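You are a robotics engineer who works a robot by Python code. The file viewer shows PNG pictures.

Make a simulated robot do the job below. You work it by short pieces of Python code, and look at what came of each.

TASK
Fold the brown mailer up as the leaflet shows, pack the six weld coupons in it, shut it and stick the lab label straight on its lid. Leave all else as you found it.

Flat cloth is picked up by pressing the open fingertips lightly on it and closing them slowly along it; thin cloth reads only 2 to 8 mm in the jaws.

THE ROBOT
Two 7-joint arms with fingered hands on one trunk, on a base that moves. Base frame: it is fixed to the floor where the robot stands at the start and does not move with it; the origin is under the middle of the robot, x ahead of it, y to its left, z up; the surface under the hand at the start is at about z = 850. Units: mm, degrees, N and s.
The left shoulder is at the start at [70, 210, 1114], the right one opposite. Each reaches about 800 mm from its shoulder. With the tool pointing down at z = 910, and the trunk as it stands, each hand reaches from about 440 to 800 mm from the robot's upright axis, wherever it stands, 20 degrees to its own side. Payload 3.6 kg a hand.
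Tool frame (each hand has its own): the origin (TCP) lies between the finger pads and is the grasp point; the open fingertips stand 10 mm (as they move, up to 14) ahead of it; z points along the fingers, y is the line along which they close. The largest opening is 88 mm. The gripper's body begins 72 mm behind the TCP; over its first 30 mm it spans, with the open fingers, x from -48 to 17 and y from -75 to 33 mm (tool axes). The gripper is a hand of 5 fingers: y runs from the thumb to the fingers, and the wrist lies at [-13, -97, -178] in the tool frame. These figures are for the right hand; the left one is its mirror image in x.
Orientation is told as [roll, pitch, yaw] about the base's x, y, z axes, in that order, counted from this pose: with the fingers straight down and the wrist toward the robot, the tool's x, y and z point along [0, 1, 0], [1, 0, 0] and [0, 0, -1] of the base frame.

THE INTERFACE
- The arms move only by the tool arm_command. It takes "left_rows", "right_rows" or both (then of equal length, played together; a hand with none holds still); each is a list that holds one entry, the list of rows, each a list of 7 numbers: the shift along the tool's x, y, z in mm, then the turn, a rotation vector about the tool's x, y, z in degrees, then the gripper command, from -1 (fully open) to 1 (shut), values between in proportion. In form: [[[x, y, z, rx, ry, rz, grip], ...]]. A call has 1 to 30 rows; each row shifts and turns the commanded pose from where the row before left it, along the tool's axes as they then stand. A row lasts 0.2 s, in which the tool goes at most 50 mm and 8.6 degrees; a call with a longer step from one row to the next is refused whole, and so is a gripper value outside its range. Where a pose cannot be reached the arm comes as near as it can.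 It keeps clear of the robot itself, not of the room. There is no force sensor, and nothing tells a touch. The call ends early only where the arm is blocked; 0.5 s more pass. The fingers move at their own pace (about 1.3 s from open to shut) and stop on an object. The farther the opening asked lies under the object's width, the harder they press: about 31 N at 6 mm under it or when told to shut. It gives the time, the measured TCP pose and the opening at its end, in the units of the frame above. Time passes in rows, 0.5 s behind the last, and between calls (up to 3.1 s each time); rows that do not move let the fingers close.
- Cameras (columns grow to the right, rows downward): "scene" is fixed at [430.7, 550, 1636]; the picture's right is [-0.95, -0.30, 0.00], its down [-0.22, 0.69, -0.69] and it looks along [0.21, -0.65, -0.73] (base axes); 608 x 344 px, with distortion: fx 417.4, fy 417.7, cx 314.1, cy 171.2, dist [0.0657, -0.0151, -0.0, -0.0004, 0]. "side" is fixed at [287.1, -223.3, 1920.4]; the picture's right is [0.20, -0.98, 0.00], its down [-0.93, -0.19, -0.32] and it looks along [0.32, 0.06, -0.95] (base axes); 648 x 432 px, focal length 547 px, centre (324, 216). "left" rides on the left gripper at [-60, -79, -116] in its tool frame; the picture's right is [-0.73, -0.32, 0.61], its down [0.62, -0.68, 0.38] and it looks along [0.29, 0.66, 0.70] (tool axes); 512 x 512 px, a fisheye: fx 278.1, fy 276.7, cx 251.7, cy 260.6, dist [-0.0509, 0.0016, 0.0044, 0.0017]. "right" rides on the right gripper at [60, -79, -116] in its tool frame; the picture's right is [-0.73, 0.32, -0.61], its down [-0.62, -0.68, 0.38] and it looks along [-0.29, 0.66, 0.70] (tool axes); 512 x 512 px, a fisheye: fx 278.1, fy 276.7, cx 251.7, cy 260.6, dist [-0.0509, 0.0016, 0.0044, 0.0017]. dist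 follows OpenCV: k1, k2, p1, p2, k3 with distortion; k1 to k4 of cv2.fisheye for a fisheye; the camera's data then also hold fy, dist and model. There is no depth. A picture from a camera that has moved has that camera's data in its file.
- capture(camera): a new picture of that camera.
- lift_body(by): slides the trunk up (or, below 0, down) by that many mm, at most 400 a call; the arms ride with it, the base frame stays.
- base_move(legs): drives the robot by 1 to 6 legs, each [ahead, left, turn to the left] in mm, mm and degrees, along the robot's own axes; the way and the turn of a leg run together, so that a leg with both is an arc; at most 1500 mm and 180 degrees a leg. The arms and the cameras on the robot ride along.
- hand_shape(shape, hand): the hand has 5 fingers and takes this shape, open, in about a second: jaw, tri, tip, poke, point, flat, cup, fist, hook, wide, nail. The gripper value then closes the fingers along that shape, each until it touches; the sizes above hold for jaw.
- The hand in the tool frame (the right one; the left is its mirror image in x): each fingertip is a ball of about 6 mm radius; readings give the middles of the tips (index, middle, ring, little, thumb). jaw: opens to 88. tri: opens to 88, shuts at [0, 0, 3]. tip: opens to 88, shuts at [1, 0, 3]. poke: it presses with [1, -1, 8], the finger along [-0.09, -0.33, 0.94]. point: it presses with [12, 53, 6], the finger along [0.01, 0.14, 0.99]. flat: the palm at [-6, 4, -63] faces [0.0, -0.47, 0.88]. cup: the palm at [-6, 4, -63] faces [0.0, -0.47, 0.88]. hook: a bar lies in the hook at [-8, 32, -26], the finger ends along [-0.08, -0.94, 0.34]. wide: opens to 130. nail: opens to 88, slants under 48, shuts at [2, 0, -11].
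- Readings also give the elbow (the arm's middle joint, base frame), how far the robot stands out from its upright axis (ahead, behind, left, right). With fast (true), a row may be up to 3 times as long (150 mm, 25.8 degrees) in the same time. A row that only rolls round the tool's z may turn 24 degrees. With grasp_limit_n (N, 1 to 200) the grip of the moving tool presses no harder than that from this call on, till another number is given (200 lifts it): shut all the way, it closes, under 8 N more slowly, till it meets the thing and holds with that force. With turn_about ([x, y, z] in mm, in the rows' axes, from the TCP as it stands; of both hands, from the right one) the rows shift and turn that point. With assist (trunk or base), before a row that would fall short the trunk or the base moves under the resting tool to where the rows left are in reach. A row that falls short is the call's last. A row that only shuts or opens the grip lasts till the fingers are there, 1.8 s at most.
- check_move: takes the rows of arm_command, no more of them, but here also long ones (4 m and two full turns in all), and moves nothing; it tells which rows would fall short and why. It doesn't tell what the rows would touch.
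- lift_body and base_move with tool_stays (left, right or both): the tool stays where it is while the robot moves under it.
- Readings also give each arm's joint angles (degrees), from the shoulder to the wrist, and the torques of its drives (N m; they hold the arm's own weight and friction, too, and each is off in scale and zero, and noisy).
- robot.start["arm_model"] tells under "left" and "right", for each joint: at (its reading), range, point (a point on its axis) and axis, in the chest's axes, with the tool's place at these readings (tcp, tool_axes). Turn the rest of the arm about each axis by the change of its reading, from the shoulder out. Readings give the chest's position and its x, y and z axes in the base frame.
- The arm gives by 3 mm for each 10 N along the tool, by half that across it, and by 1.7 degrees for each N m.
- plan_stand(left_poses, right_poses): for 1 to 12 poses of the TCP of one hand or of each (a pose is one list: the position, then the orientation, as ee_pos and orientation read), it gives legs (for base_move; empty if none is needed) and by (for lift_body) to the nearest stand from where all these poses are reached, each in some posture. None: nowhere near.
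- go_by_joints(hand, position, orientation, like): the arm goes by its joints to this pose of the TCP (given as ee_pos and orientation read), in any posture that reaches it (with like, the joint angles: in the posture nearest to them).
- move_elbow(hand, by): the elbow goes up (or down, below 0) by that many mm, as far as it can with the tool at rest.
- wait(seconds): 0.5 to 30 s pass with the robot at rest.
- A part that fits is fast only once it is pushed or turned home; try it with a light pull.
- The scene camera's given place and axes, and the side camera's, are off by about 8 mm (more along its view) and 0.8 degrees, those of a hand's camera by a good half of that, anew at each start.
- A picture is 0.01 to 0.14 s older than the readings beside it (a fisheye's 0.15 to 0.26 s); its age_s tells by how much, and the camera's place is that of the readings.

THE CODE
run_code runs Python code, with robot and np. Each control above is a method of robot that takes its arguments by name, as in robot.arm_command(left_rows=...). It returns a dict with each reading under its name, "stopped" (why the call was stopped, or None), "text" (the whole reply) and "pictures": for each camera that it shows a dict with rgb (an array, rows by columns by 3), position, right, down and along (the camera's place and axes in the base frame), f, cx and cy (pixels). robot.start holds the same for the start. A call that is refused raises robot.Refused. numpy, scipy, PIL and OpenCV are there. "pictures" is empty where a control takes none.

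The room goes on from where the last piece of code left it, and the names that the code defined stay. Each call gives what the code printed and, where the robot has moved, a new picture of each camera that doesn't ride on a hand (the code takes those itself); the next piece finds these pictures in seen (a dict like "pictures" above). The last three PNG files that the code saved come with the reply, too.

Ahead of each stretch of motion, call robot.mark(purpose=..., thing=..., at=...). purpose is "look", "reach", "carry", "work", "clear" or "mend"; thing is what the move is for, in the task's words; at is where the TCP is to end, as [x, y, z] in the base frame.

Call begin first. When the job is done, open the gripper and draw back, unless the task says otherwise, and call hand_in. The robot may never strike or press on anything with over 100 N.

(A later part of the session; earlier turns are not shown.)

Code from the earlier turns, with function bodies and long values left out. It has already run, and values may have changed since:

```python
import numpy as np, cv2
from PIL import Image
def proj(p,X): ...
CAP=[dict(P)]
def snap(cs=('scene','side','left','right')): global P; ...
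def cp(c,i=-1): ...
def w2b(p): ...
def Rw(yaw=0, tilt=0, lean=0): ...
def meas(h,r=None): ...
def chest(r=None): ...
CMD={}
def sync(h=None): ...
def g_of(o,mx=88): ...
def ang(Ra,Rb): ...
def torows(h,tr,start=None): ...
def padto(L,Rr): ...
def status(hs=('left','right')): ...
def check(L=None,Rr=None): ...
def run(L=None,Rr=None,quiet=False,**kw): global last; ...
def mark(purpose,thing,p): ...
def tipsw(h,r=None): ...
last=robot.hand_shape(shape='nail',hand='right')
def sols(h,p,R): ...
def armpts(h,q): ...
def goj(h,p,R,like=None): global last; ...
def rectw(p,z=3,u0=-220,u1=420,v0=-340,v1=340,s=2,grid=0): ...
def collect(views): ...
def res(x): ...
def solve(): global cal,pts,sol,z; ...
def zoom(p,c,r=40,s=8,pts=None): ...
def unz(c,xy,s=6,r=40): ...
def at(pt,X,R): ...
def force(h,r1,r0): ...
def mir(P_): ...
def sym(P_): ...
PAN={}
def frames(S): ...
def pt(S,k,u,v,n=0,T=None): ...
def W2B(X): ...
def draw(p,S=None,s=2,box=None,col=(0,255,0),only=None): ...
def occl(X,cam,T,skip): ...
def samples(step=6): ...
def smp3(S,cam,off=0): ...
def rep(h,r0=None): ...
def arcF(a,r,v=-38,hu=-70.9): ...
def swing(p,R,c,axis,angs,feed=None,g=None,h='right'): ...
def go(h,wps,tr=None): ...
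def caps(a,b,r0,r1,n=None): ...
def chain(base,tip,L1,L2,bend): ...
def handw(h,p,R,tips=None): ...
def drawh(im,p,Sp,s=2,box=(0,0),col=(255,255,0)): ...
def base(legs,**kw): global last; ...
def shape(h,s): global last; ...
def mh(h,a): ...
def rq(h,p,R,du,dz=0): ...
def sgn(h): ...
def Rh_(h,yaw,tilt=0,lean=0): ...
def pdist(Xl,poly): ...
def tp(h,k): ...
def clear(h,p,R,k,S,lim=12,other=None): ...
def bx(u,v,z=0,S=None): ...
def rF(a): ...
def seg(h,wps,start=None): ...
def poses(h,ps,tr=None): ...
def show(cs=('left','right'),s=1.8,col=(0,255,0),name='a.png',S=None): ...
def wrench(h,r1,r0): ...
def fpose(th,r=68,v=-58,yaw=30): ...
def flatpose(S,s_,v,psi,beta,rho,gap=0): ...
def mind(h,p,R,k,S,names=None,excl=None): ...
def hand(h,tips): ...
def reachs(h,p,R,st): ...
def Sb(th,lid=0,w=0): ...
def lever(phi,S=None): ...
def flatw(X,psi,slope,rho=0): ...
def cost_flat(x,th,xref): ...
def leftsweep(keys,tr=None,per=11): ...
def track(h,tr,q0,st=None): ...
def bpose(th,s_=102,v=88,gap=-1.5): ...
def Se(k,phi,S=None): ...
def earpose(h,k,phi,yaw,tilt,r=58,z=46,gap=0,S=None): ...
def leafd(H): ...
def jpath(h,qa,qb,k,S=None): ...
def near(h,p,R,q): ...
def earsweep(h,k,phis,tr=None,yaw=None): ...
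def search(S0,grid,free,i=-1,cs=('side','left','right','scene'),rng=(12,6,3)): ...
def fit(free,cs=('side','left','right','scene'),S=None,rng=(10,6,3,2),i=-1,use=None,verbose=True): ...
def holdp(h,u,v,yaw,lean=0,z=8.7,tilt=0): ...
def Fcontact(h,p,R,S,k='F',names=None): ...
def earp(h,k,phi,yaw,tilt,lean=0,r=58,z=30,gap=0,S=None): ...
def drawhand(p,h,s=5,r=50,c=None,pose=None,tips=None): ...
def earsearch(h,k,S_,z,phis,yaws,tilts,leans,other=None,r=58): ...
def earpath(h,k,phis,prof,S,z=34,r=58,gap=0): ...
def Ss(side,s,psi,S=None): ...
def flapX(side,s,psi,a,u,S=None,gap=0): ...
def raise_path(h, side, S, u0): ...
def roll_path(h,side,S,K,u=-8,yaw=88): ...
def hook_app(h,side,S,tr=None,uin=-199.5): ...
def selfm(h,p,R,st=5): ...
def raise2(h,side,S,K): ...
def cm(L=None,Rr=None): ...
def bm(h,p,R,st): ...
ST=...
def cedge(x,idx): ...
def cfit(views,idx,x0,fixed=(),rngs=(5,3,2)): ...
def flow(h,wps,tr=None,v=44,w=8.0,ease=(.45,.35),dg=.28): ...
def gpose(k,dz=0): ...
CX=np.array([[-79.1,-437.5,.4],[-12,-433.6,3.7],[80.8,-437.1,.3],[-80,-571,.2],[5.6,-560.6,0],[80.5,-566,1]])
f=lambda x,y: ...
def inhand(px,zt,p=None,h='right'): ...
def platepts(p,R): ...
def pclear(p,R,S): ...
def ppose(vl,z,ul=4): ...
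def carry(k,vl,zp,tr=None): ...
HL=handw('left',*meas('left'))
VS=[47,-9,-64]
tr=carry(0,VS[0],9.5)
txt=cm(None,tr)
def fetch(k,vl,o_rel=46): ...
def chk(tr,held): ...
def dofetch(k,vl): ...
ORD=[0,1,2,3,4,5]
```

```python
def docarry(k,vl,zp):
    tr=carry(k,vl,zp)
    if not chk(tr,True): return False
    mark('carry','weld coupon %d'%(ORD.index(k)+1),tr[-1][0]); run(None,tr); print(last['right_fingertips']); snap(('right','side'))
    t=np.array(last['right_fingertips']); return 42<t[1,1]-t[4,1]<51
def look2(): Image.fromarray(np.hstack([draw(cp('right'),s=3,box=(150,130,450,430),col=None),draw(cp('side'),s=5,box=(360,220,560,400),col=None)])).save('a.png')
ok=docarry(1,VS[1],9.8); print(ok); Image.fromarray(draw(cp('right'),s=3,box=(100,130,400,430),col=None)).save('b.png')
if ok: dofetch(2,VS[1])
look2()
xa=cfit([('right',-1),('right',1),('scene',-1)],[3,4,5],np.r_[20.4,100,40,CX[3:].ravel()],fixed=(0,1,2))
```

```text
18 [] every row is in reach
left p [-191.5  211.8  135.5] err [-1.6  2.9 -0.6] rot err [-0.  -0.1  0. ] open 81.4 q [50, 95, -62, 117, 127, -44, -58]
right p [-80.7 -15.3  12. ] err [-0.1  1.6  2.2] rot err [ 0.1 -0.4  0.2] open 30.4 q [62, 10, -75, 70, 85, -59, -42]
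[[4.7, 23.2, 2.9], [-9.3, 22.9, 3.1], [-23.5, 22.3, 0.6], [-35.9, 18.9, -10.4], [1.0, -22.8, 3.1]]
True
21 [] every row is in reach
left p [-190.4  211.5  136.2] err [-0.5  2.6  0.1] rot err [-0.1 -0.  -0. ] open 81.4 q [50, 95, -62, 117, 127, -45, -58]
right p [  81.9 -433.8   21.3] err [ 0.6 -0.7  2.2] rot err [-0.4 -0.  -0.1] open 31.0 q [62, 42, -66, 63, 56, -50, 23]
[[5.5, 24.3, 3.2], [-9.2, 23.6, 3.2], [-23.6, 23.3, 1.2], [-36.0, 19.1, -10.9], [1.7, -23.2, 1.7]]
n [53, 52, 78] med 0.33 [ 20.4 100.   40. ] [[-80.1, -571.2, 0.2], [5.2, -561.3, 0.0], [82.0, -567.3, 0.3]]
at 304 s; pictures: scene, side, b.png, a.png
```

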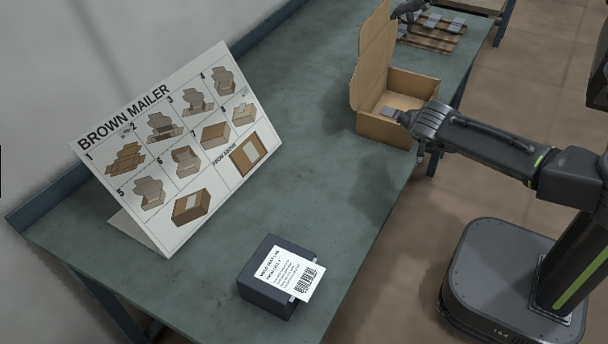

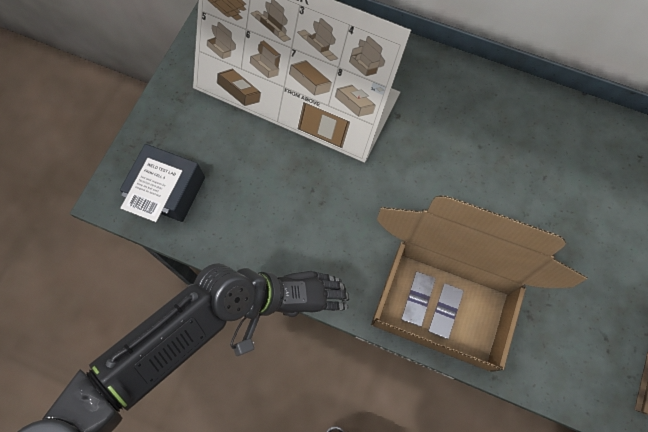

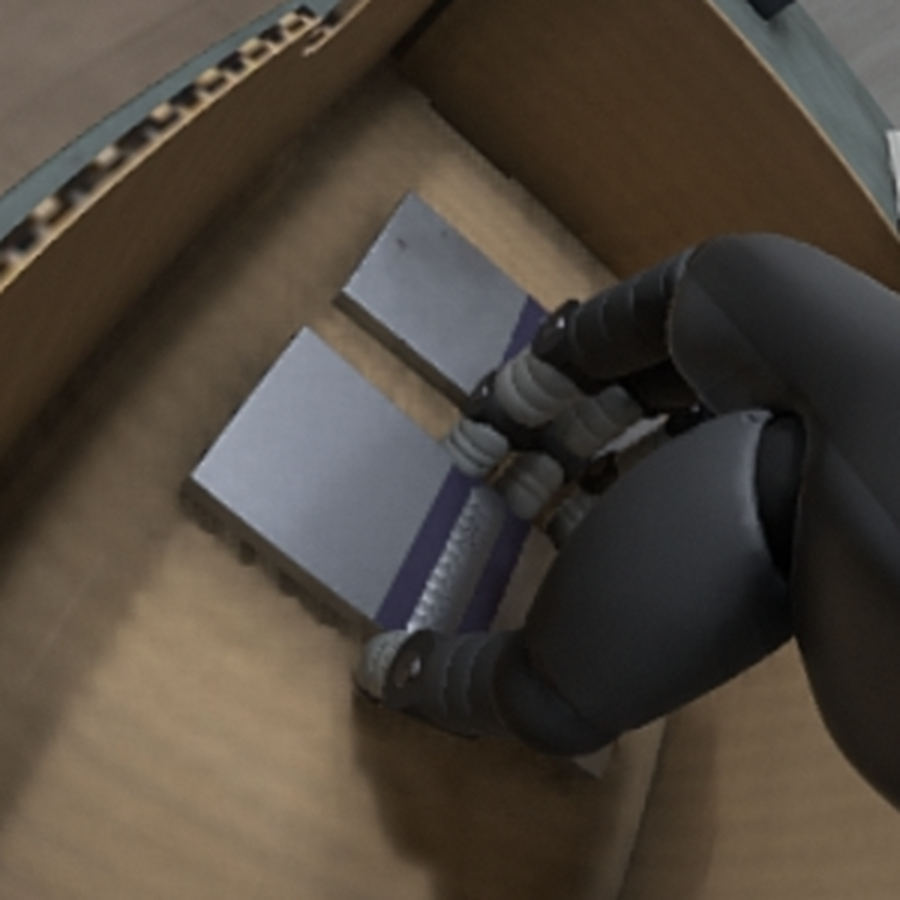

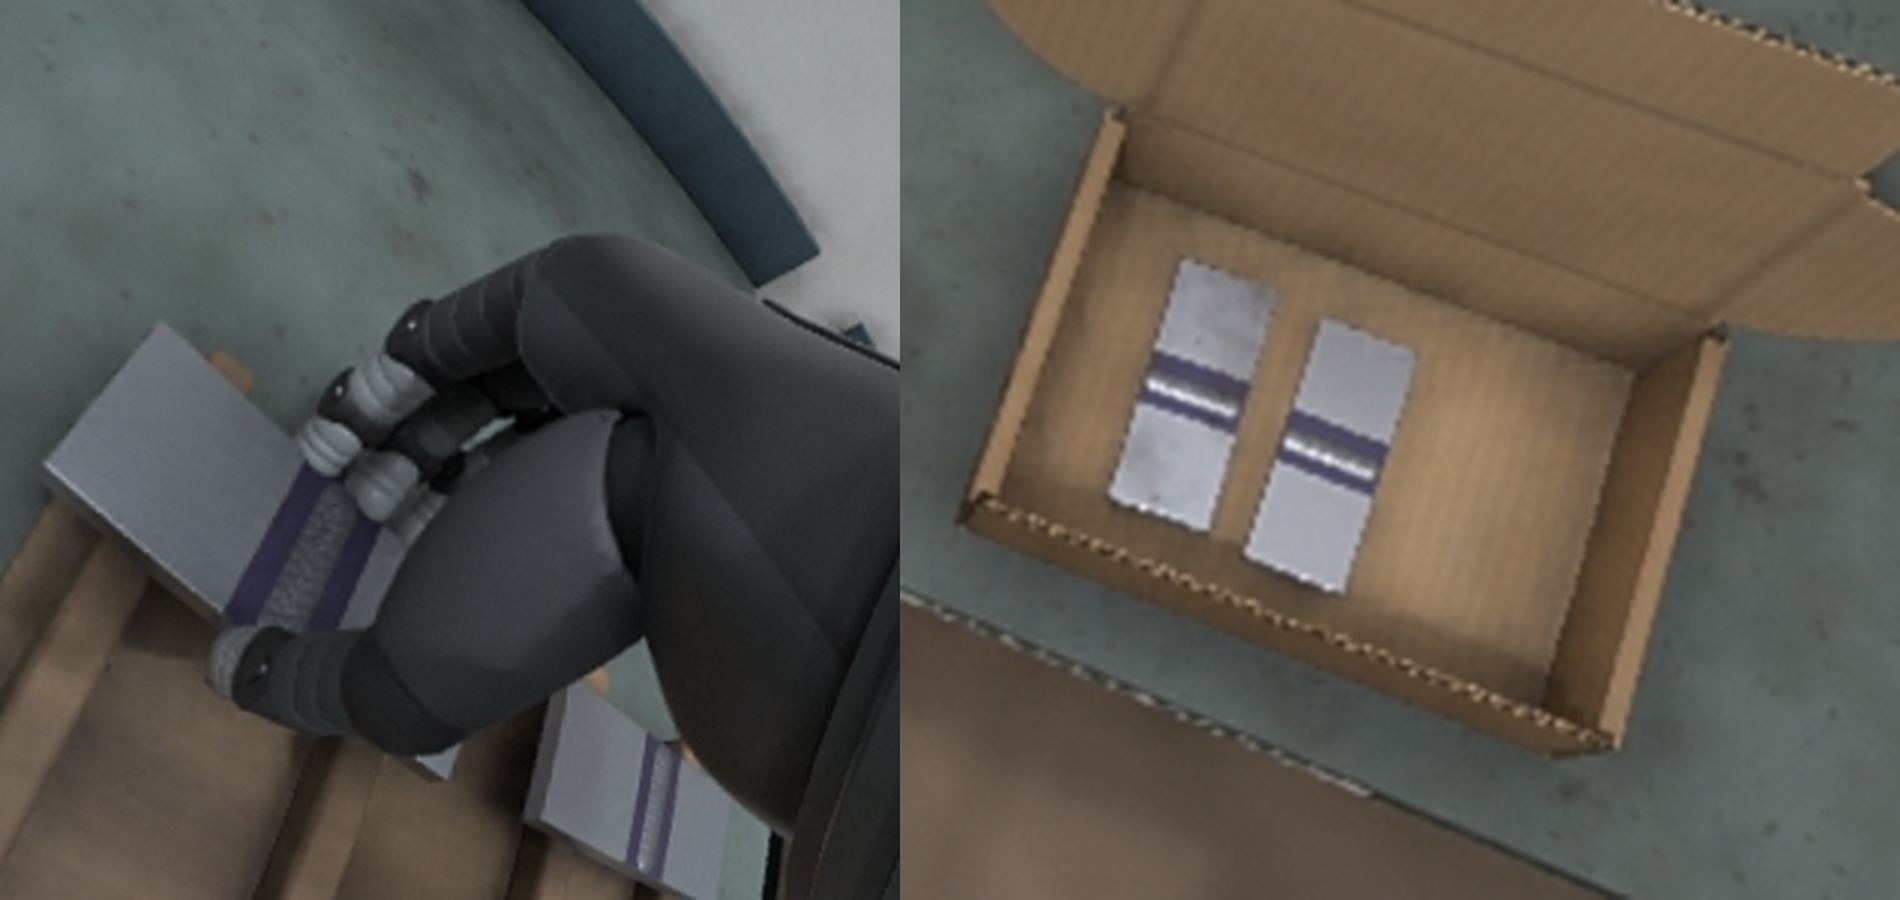

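```python
CX[3:]=[[-80.1,-571,.2],[5.3,-561.2,0],[81.6,-567,.4]]
ok=docarry(2,VS[2],9.8); print(ok); Image.fromarray(draw(cp('right'),s=3,box=(100,130,400,430),col=None)).save('b.png')
if ok: dofetch(3,VS[2])
look2()
xa=cfit([('right',-1),('right',-3),('scene',-1)],[4,5],np.r_[20.4,100,40,CX[4:].ravel()],fixed=(0,1,2))
```

```text
18 [] every row is in reach
left p [-192.7  211.9  135.6] err [-2.9  3.1 -0.5] rot err [-0.  -0.1  0. ] open 81.4 q [49, 95, -62, 117, 127, -44, -58]
right p [-77.1 -69.6  11.9] err [1.6 2.3 2.1] rot err [ 0.  -0.4 -0.1] open 30.5 q [61, 18, -74, 76, 87, -60, -45]
[[5.9, 23.0, 3.3], [-9.2, 23.6, 3.2], [-23.4, 20.1, 0.2], [-36.0, 19.1, -10.9], [0.3, -22.8, 1.6]]
True
21 [] every row is in reach
left p [-191.2  211.5  136.1] err [-1.4  2.7  0. ] rot err [0. 0. 0.] open 81.4 q [50, 95, -62, 117, 127, -45, -58]
right p [ -80.8 -566.8   22.8] err [-1.2  0.2  3.7] rot err [-0.1 -0.5 -0.2] open 29.1 q [50, 80, -70, 93, 67, -35, 23]
[[5.3, 23.3, 4.6], [-8.5, 22.5, 3.2], [-22.1, 22.0, 0.2], [-35.8, 16.6, -10.5], [1.1, -24.3, 2.9]]
n [38, 54, 71] med 0.37 [ 20.4 100.   40. ] [[5.2, -561.5, -0.4], [81.9, -567.5, 0.2]]
at 318 s; pictures: scene, side, b.png, a.png
```

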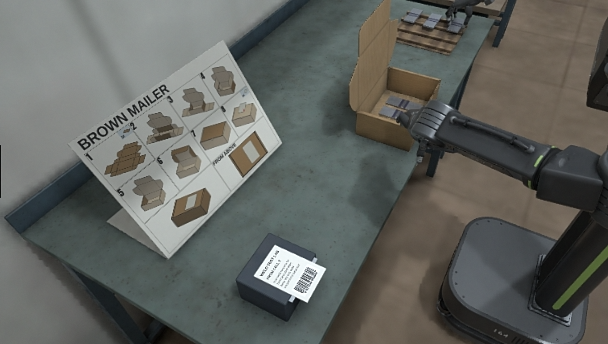

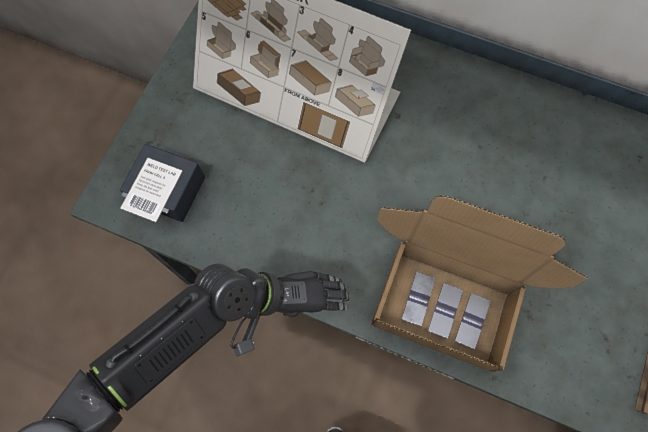

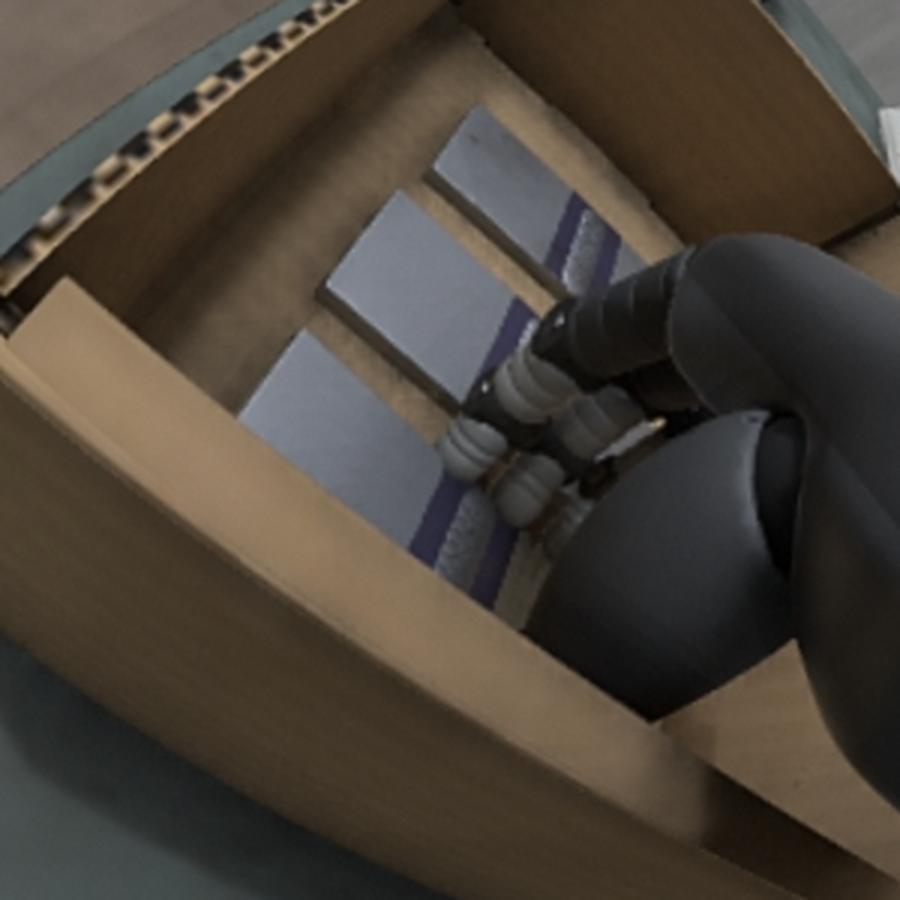

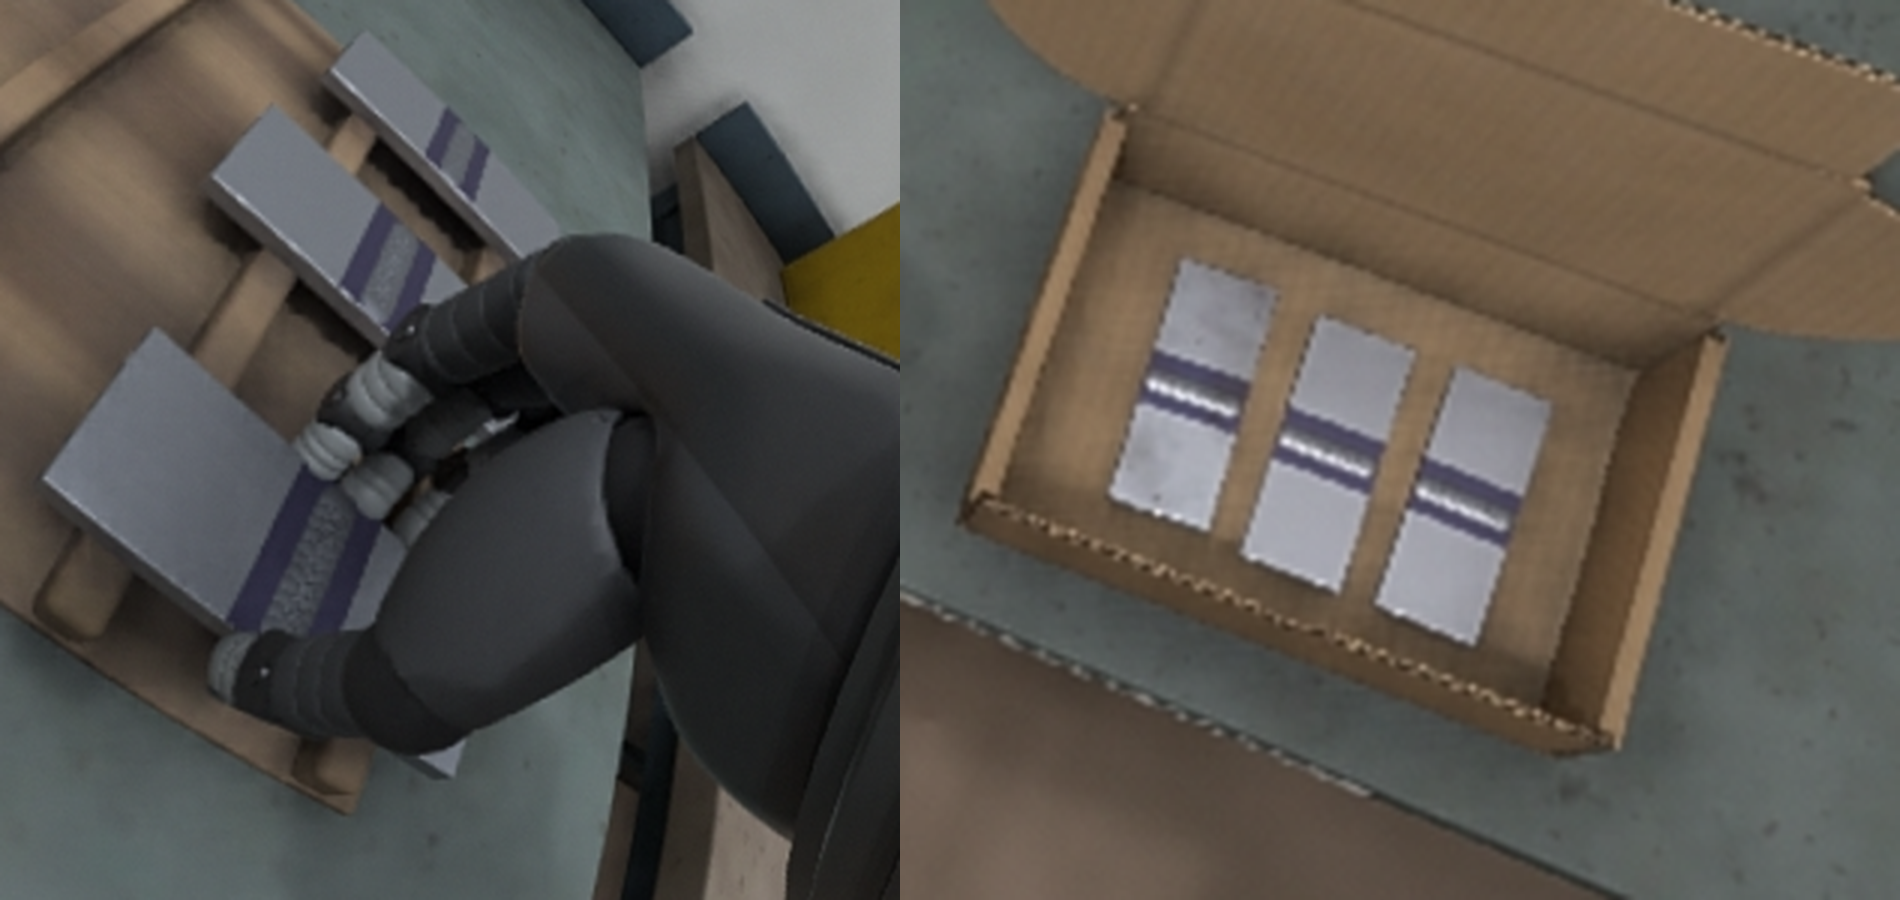

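```python
ok=docarry(3,VS[0],15.8); print(ok); Image.fromarray(draw(cp('right'),s=3,box=(100,130,400,430),col=None)).save('b.png')
if ok: dofetch(4,VS[0])
look2()
```

```text
20 [] every row is in reach
left p [-191.9  210.8  134.8] err [-2.   1.9 -1.3] rot err [0. 0. 0.] open 81.4 q [50, 95, -62, 117, 127, -45, -58]
right p [-80.5  41.1  19.2] err [2.2 2.  3.4] rot err [ 0.2 -0.2  0. ] open 29.1 q [64, 0, -76, 60, 84, -58, -41]
[[5.3, 23.3, 4.6], [-10.4, 23.4, 4.6], [-22.7, 20.4, -1.7], [-35.8, 16.6, -10.5], [1.1, -24.3, 2.9]]
True
23 [] every row is in reach
left p [-189.8  211.6  136.5] err [0.1 2.8 0.4] rot err [0. 0. 0.] open 81.4 q [50, 95, -62, 117, 127, -44, -58]
right p [   6.2 -557.    19.5] err [0.4 0.2 0.4] rot err [-0.4 -0.1 -0.1] open 31.5 q [54, 62, -64, 72, 69, -42, 12]
[[5.3, 23.5, 2.9], [-9.3, 23.8, 3.3], [-22.4, 22.8, 0.4], [-35.1, 19.9, -10.2], [1.6, -23.2, 2.8]]
at 333 s; pictures: scene, side, b.png, a.png
```

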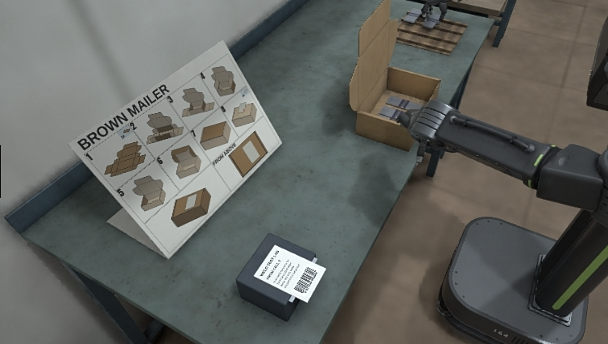

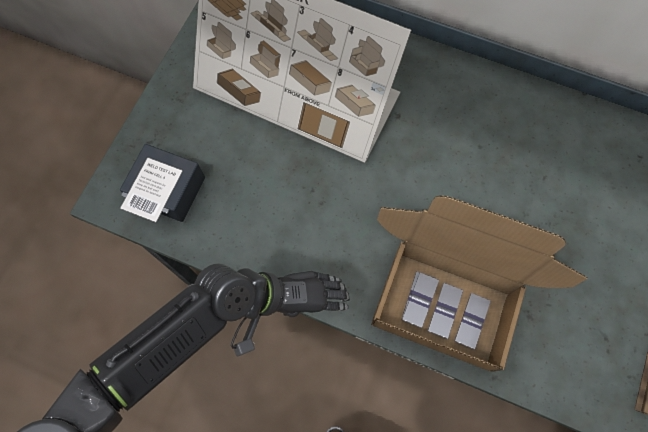

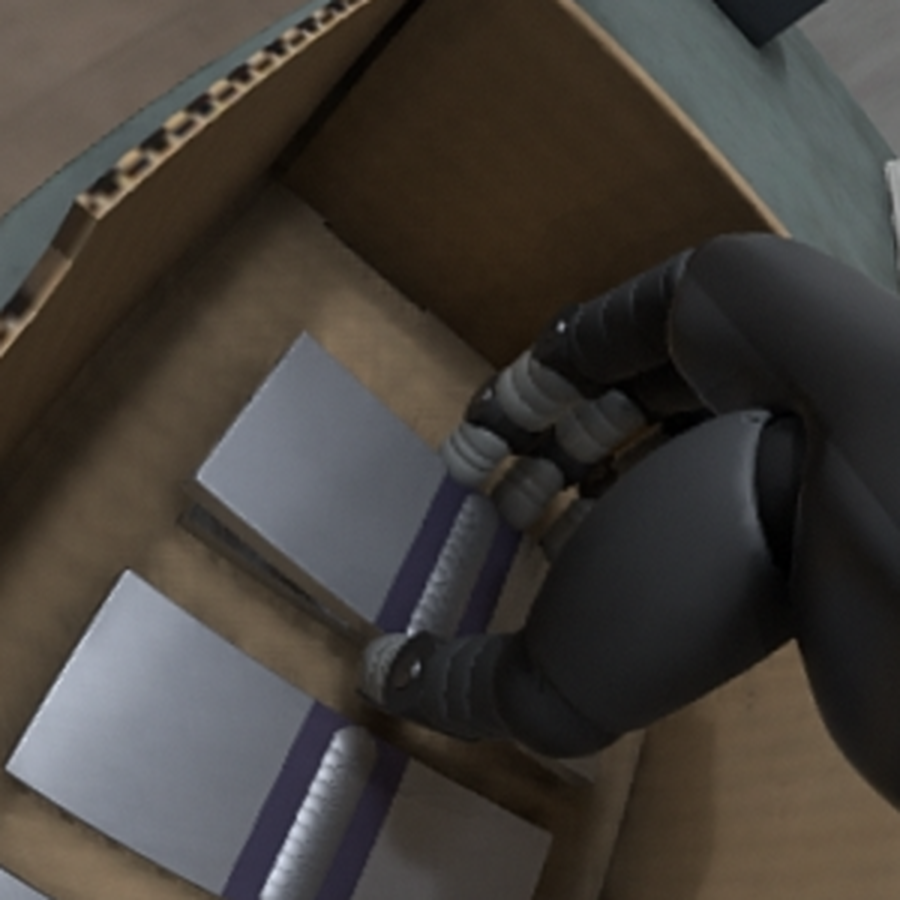

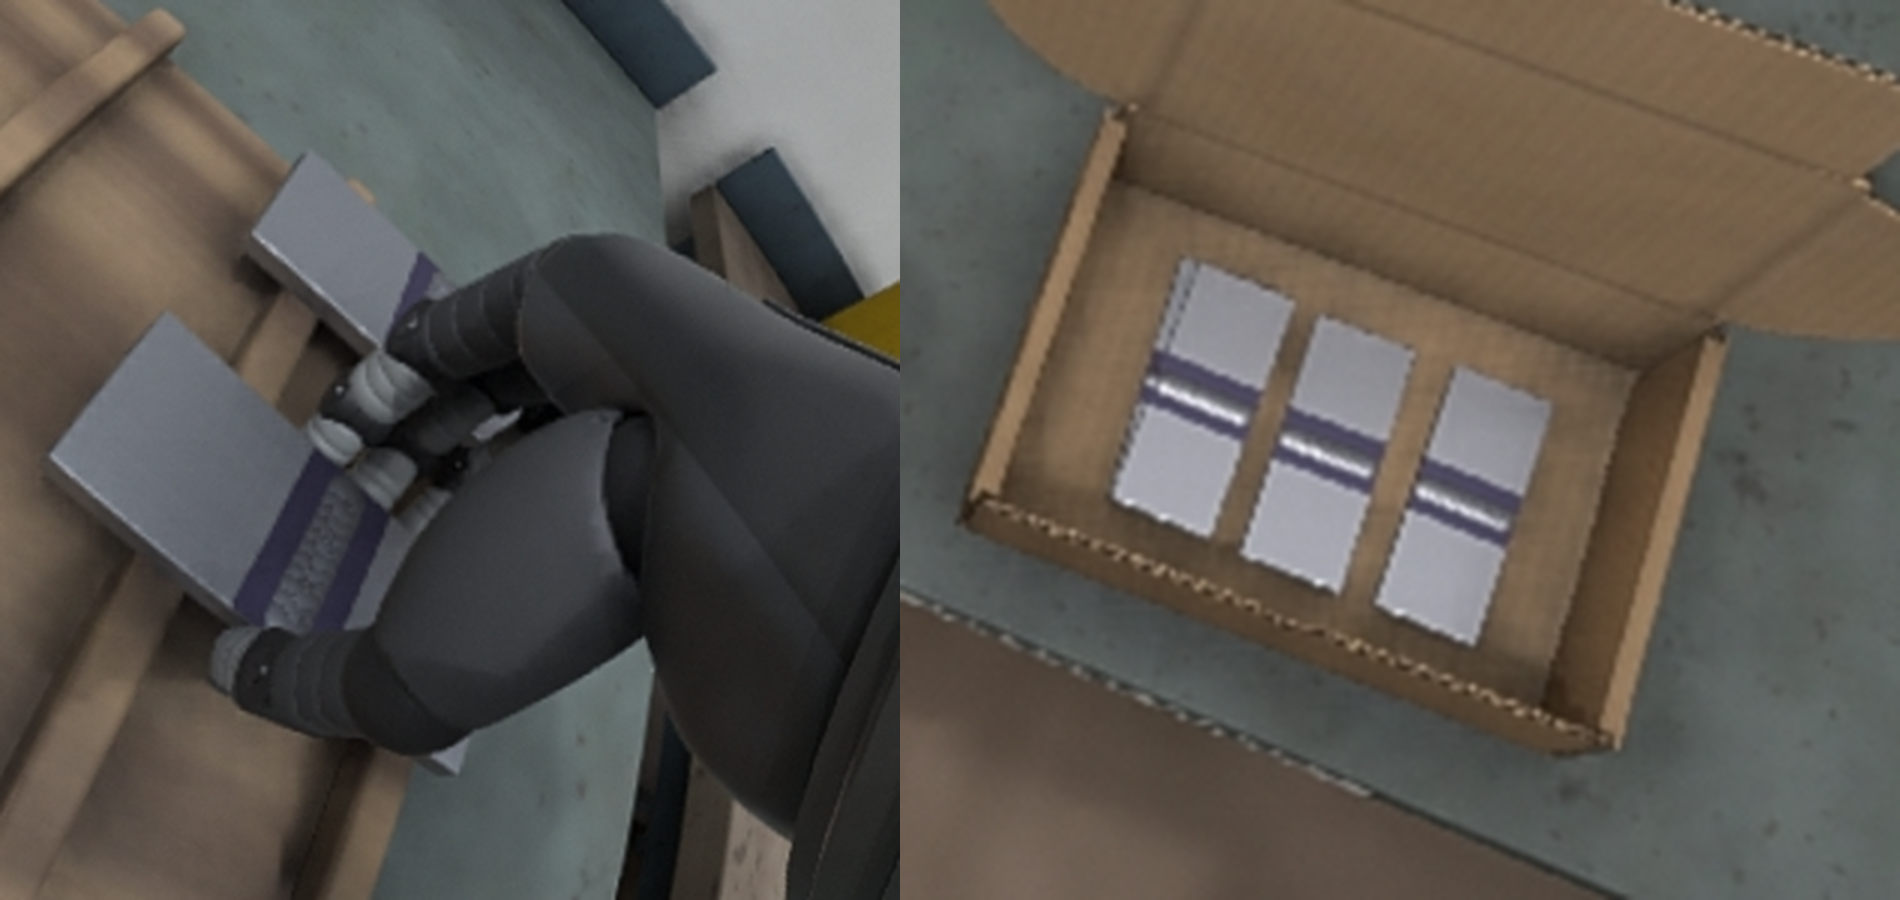

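```python
ok=docarry(4,VS[1],13.3); print(ok); Image.fromarray(draw(cp('right'),s=3,box=(100,130,400,430),col=None)).save('b.png')
CX[5]=[81.8,-567.4,.2]
if ok: dofetch(5,VS[1])
look2()
```

```text
19 [] every row is in reach
left p [-191.9  212.1  134.7] err [-2.   3.3 -1.4] rot err [0. 0. 0.] open 81.4 q [49, 95, -62, 117, 127, -44, -58]
right p [-79.9 -15.8  16.9] err [0.8 1.1 3.6] rot err [ 0.  -0.2 -0.1] open 30.7 q [62, 10, -74, 70, 84, -60, -42]
[[5.9, 23.5, 3.1], [-9.1, 23.3, 3.5], [-22.4, 22.8, 0.4], [-34.7, 19.1, -9.5], [1.6, -23.2, 2.8]]
True
23 [] every row is in reach
left p [-191.5  211.8  134.7] err [-1.6  2.9 -1.4] rot err [0. 0. 0.] open 81.4 q [50, 95, -62, 117, 127, -44, -58]
right p [  83.8 -565.3   21.3] err [ 1.5 -1.9  2.2] rot err [-0.3 -0.3  0. ] open 32.6 q [64, 42, -59, 36, 76, -45, -13]
[[6.0, 24.0, 3.5], [-9.6, 23.8, 3.5], [-23.5, 24.1, -0.1], [-35.0, 20.7, -10.5], [1.3, -21.6, 2.5]]
at 348 s; pictures: scene, side, b.png, a.png
```

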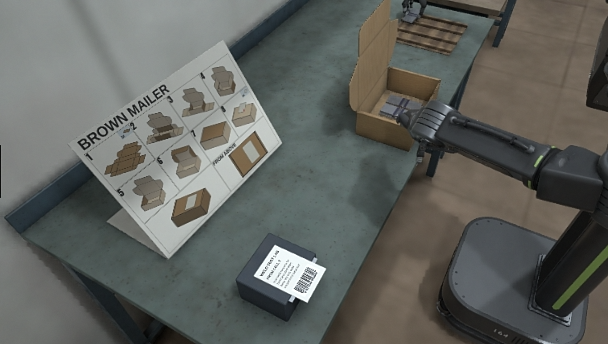

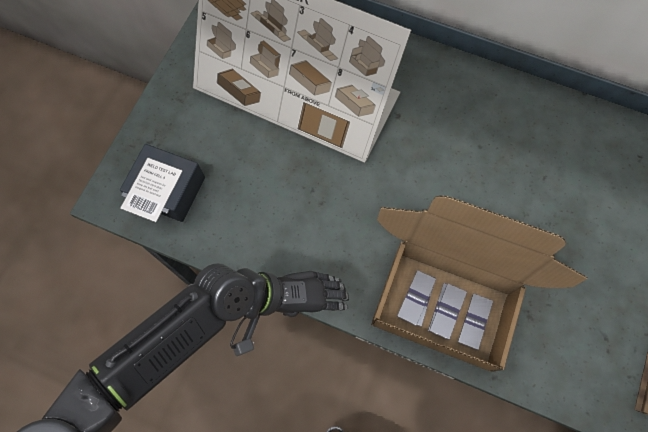

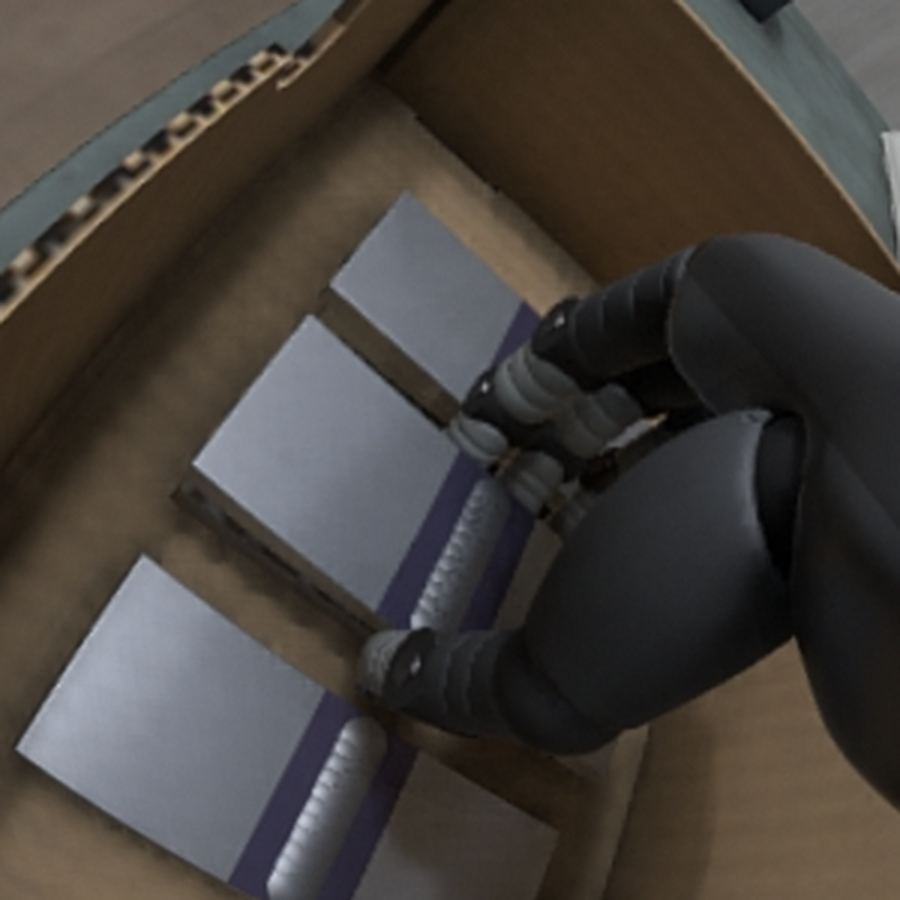

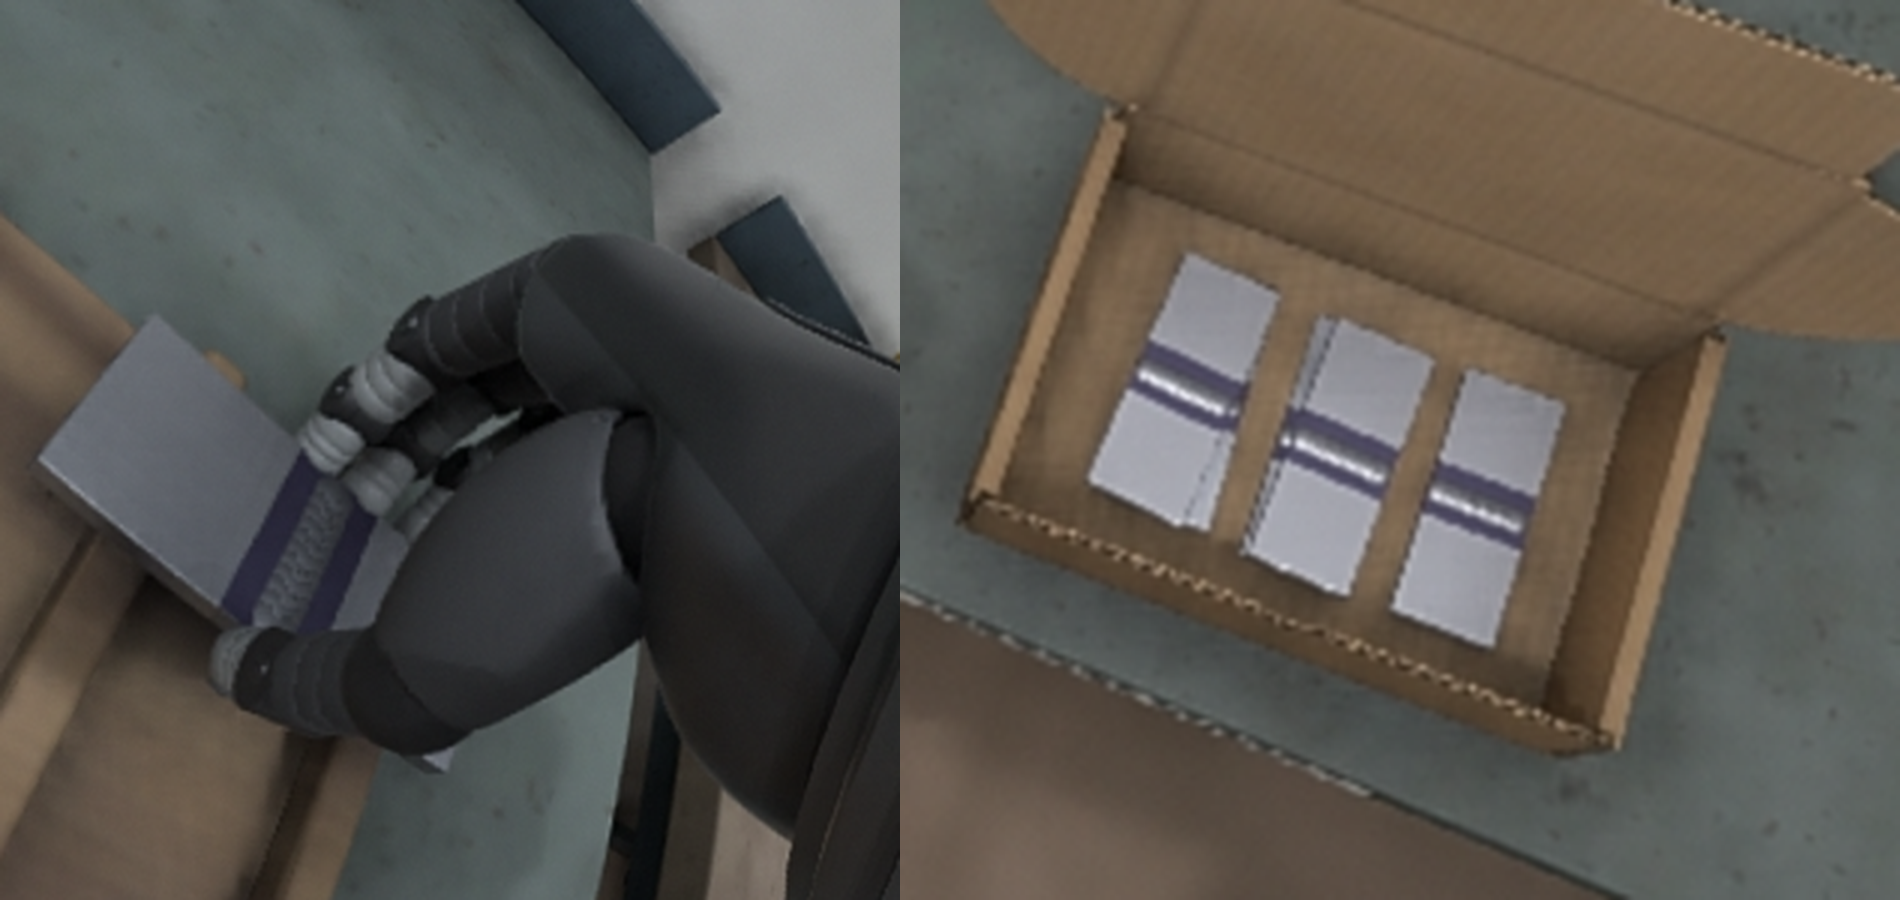

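```python
ok=docarry(5,-66,14.6); print(ok)
look2()
```

```text
19 [] every row is in reach
left p [-192.2  212.2  134.8] err [-2.3  3.4 -1.3] rot err [ 0.  -0.1  0. ] open 81.4 q [50, 95, -62, 117, 127, -44, -58]
right p [-76.5 -72.4  17.1] err [2.1 1.5 2.5] rot err [-0.1 -0.7  0.2] open 31.6 q [61, 19, -73, 77, 87, -61, -45]
[[6.0, 24.0, 3.5], [-9.6, 23.8, 3.5], [-25.1, 22.1, -2.0], [-35.0, 20.7, -10.5], [-0.3, -23.2, 2.7]]
True
at 354 s; pictures: scene, side, a.png
```

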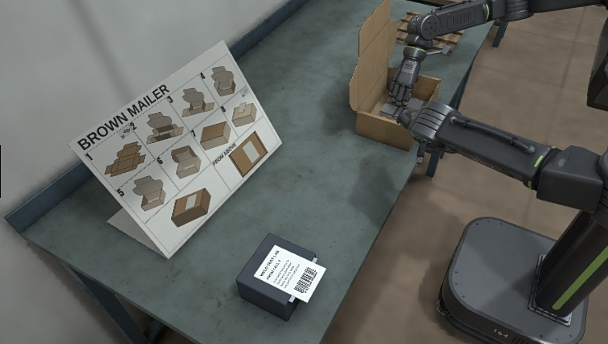

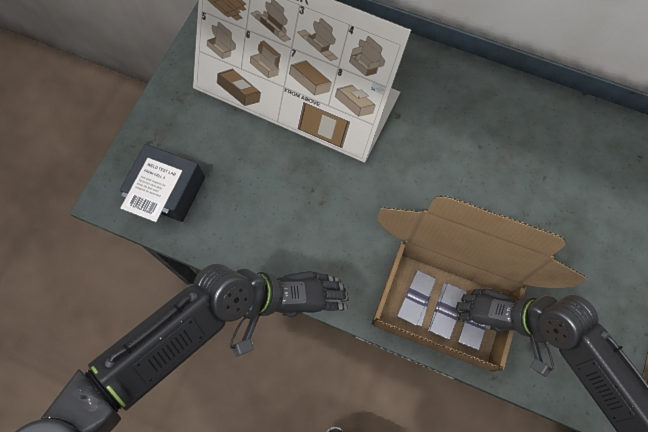

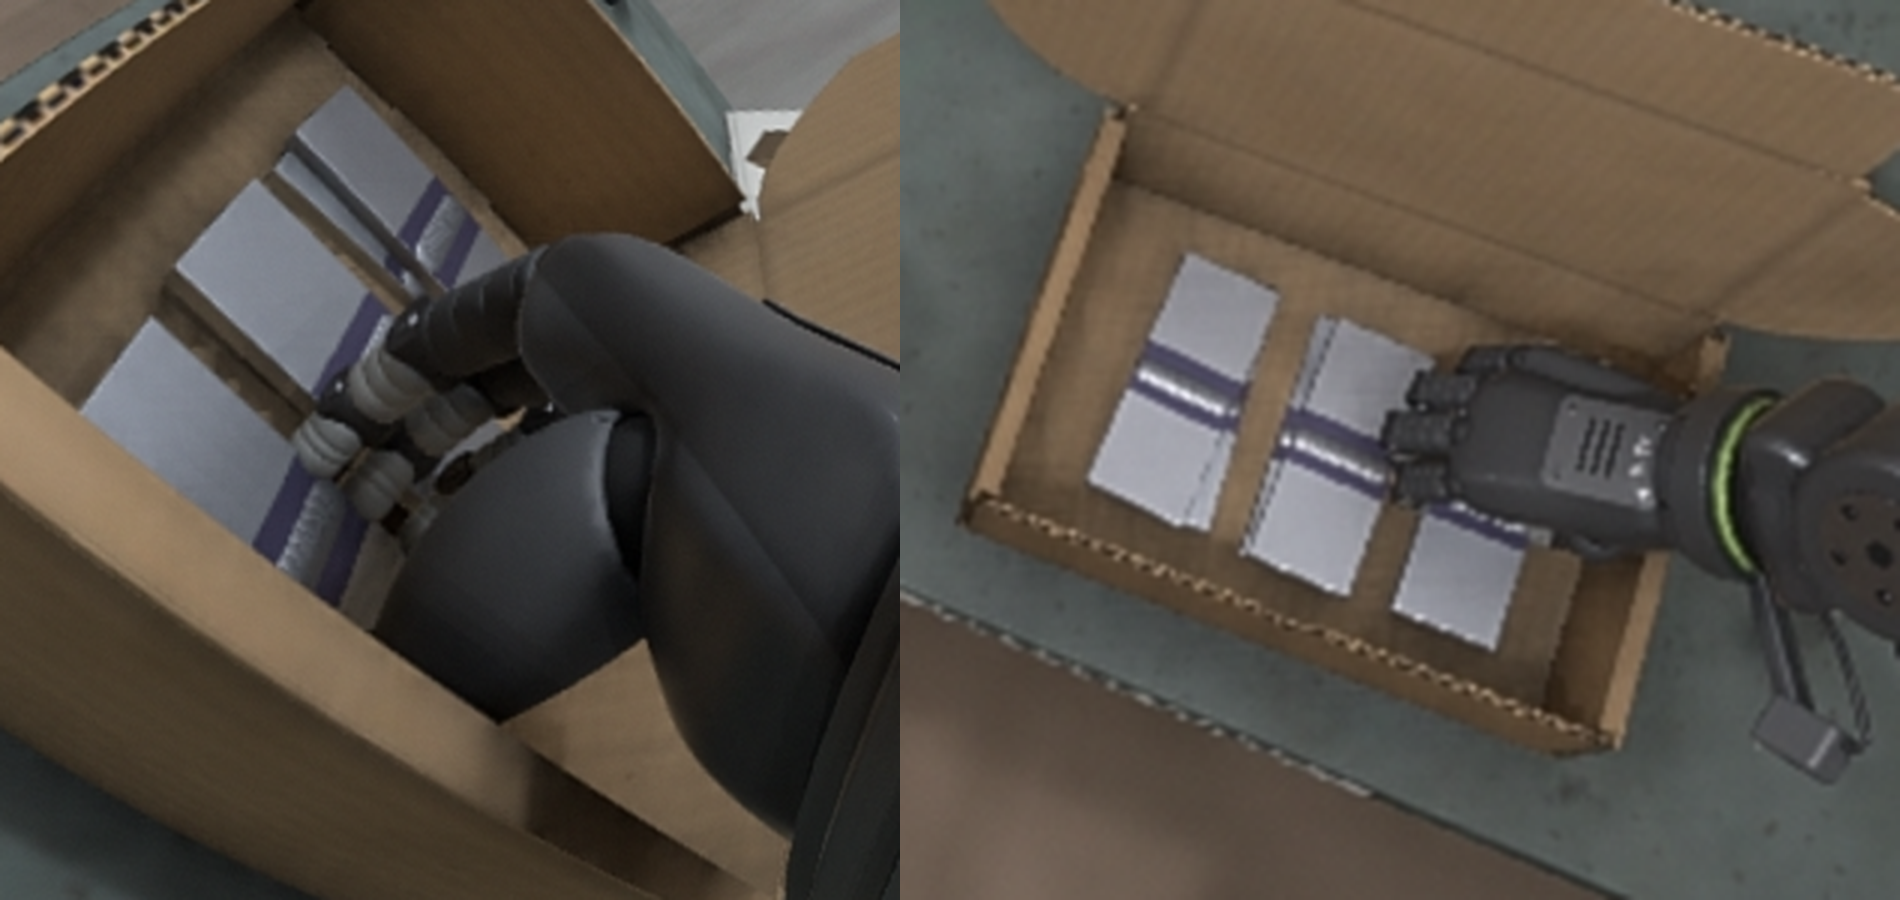

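```python
snap()
best=[]
for i in range(len(CAP)):
    for c_ in ('left','right'):
        if c_ not in CAP[i]: continue
        p=cp(c_,i); X=w2b([-90,570,80]); d=X-p['position']; D=np.linalg.norm(d); cs=d@p['along']/D
        if cs>0.6: best.append((int(D),i,c_,round(float(cs),2)))
print(sorted(best)[:12])
def zz(c_,i,X,r,s):
    p=cp(c_,i); q=proj(p,w2b(X)[None])[0]; b=(int(q[0]-r),int(q[1]-r),int(q[0]+r),int(q[1]+r)); print(c_,i,b,s); return draw(p,s=s,box=b,col=None)
X=[-90,570,70]
Image.fromarray(np.hstack([zz('side',-1,X,50,9),zz('scene',-1,X,56.25,8)[:900,:900]])).save('a.png')
bs=sorted(best)[:3]
Image.fromarray(np.hstack([zz(b[2],b[1],X,60,5) for b in bs])).save('b.png')
```

```text
[(332, 0, 'left', 1.0), (564, 1, 'left', 0.66), (614, 69, 'right', 0.75), (615, 63, 'right', 0.74), (651, 33, 'right', 0.89), (652, 30, 'right', 0.89), (652, 31, 'right', 0.89), (653, 32, 'right', 0.89), (662, 42, 'right', 0.67), (662, 43, 'right', 0.67), (665, 37, 'right', 0.69), (665, 38, 'right', 0.69)]
side -1 (116, 143, 216, 243) 9
scene -1 (240, 203, 352, 316) 8
left 0 (221, 205, 341, 325) 5
left 1 (67, 388, 187, 508) 5
right 69 (289, 37, 409, 157) 5
at 356 s; pictures: a.png, b.png
```

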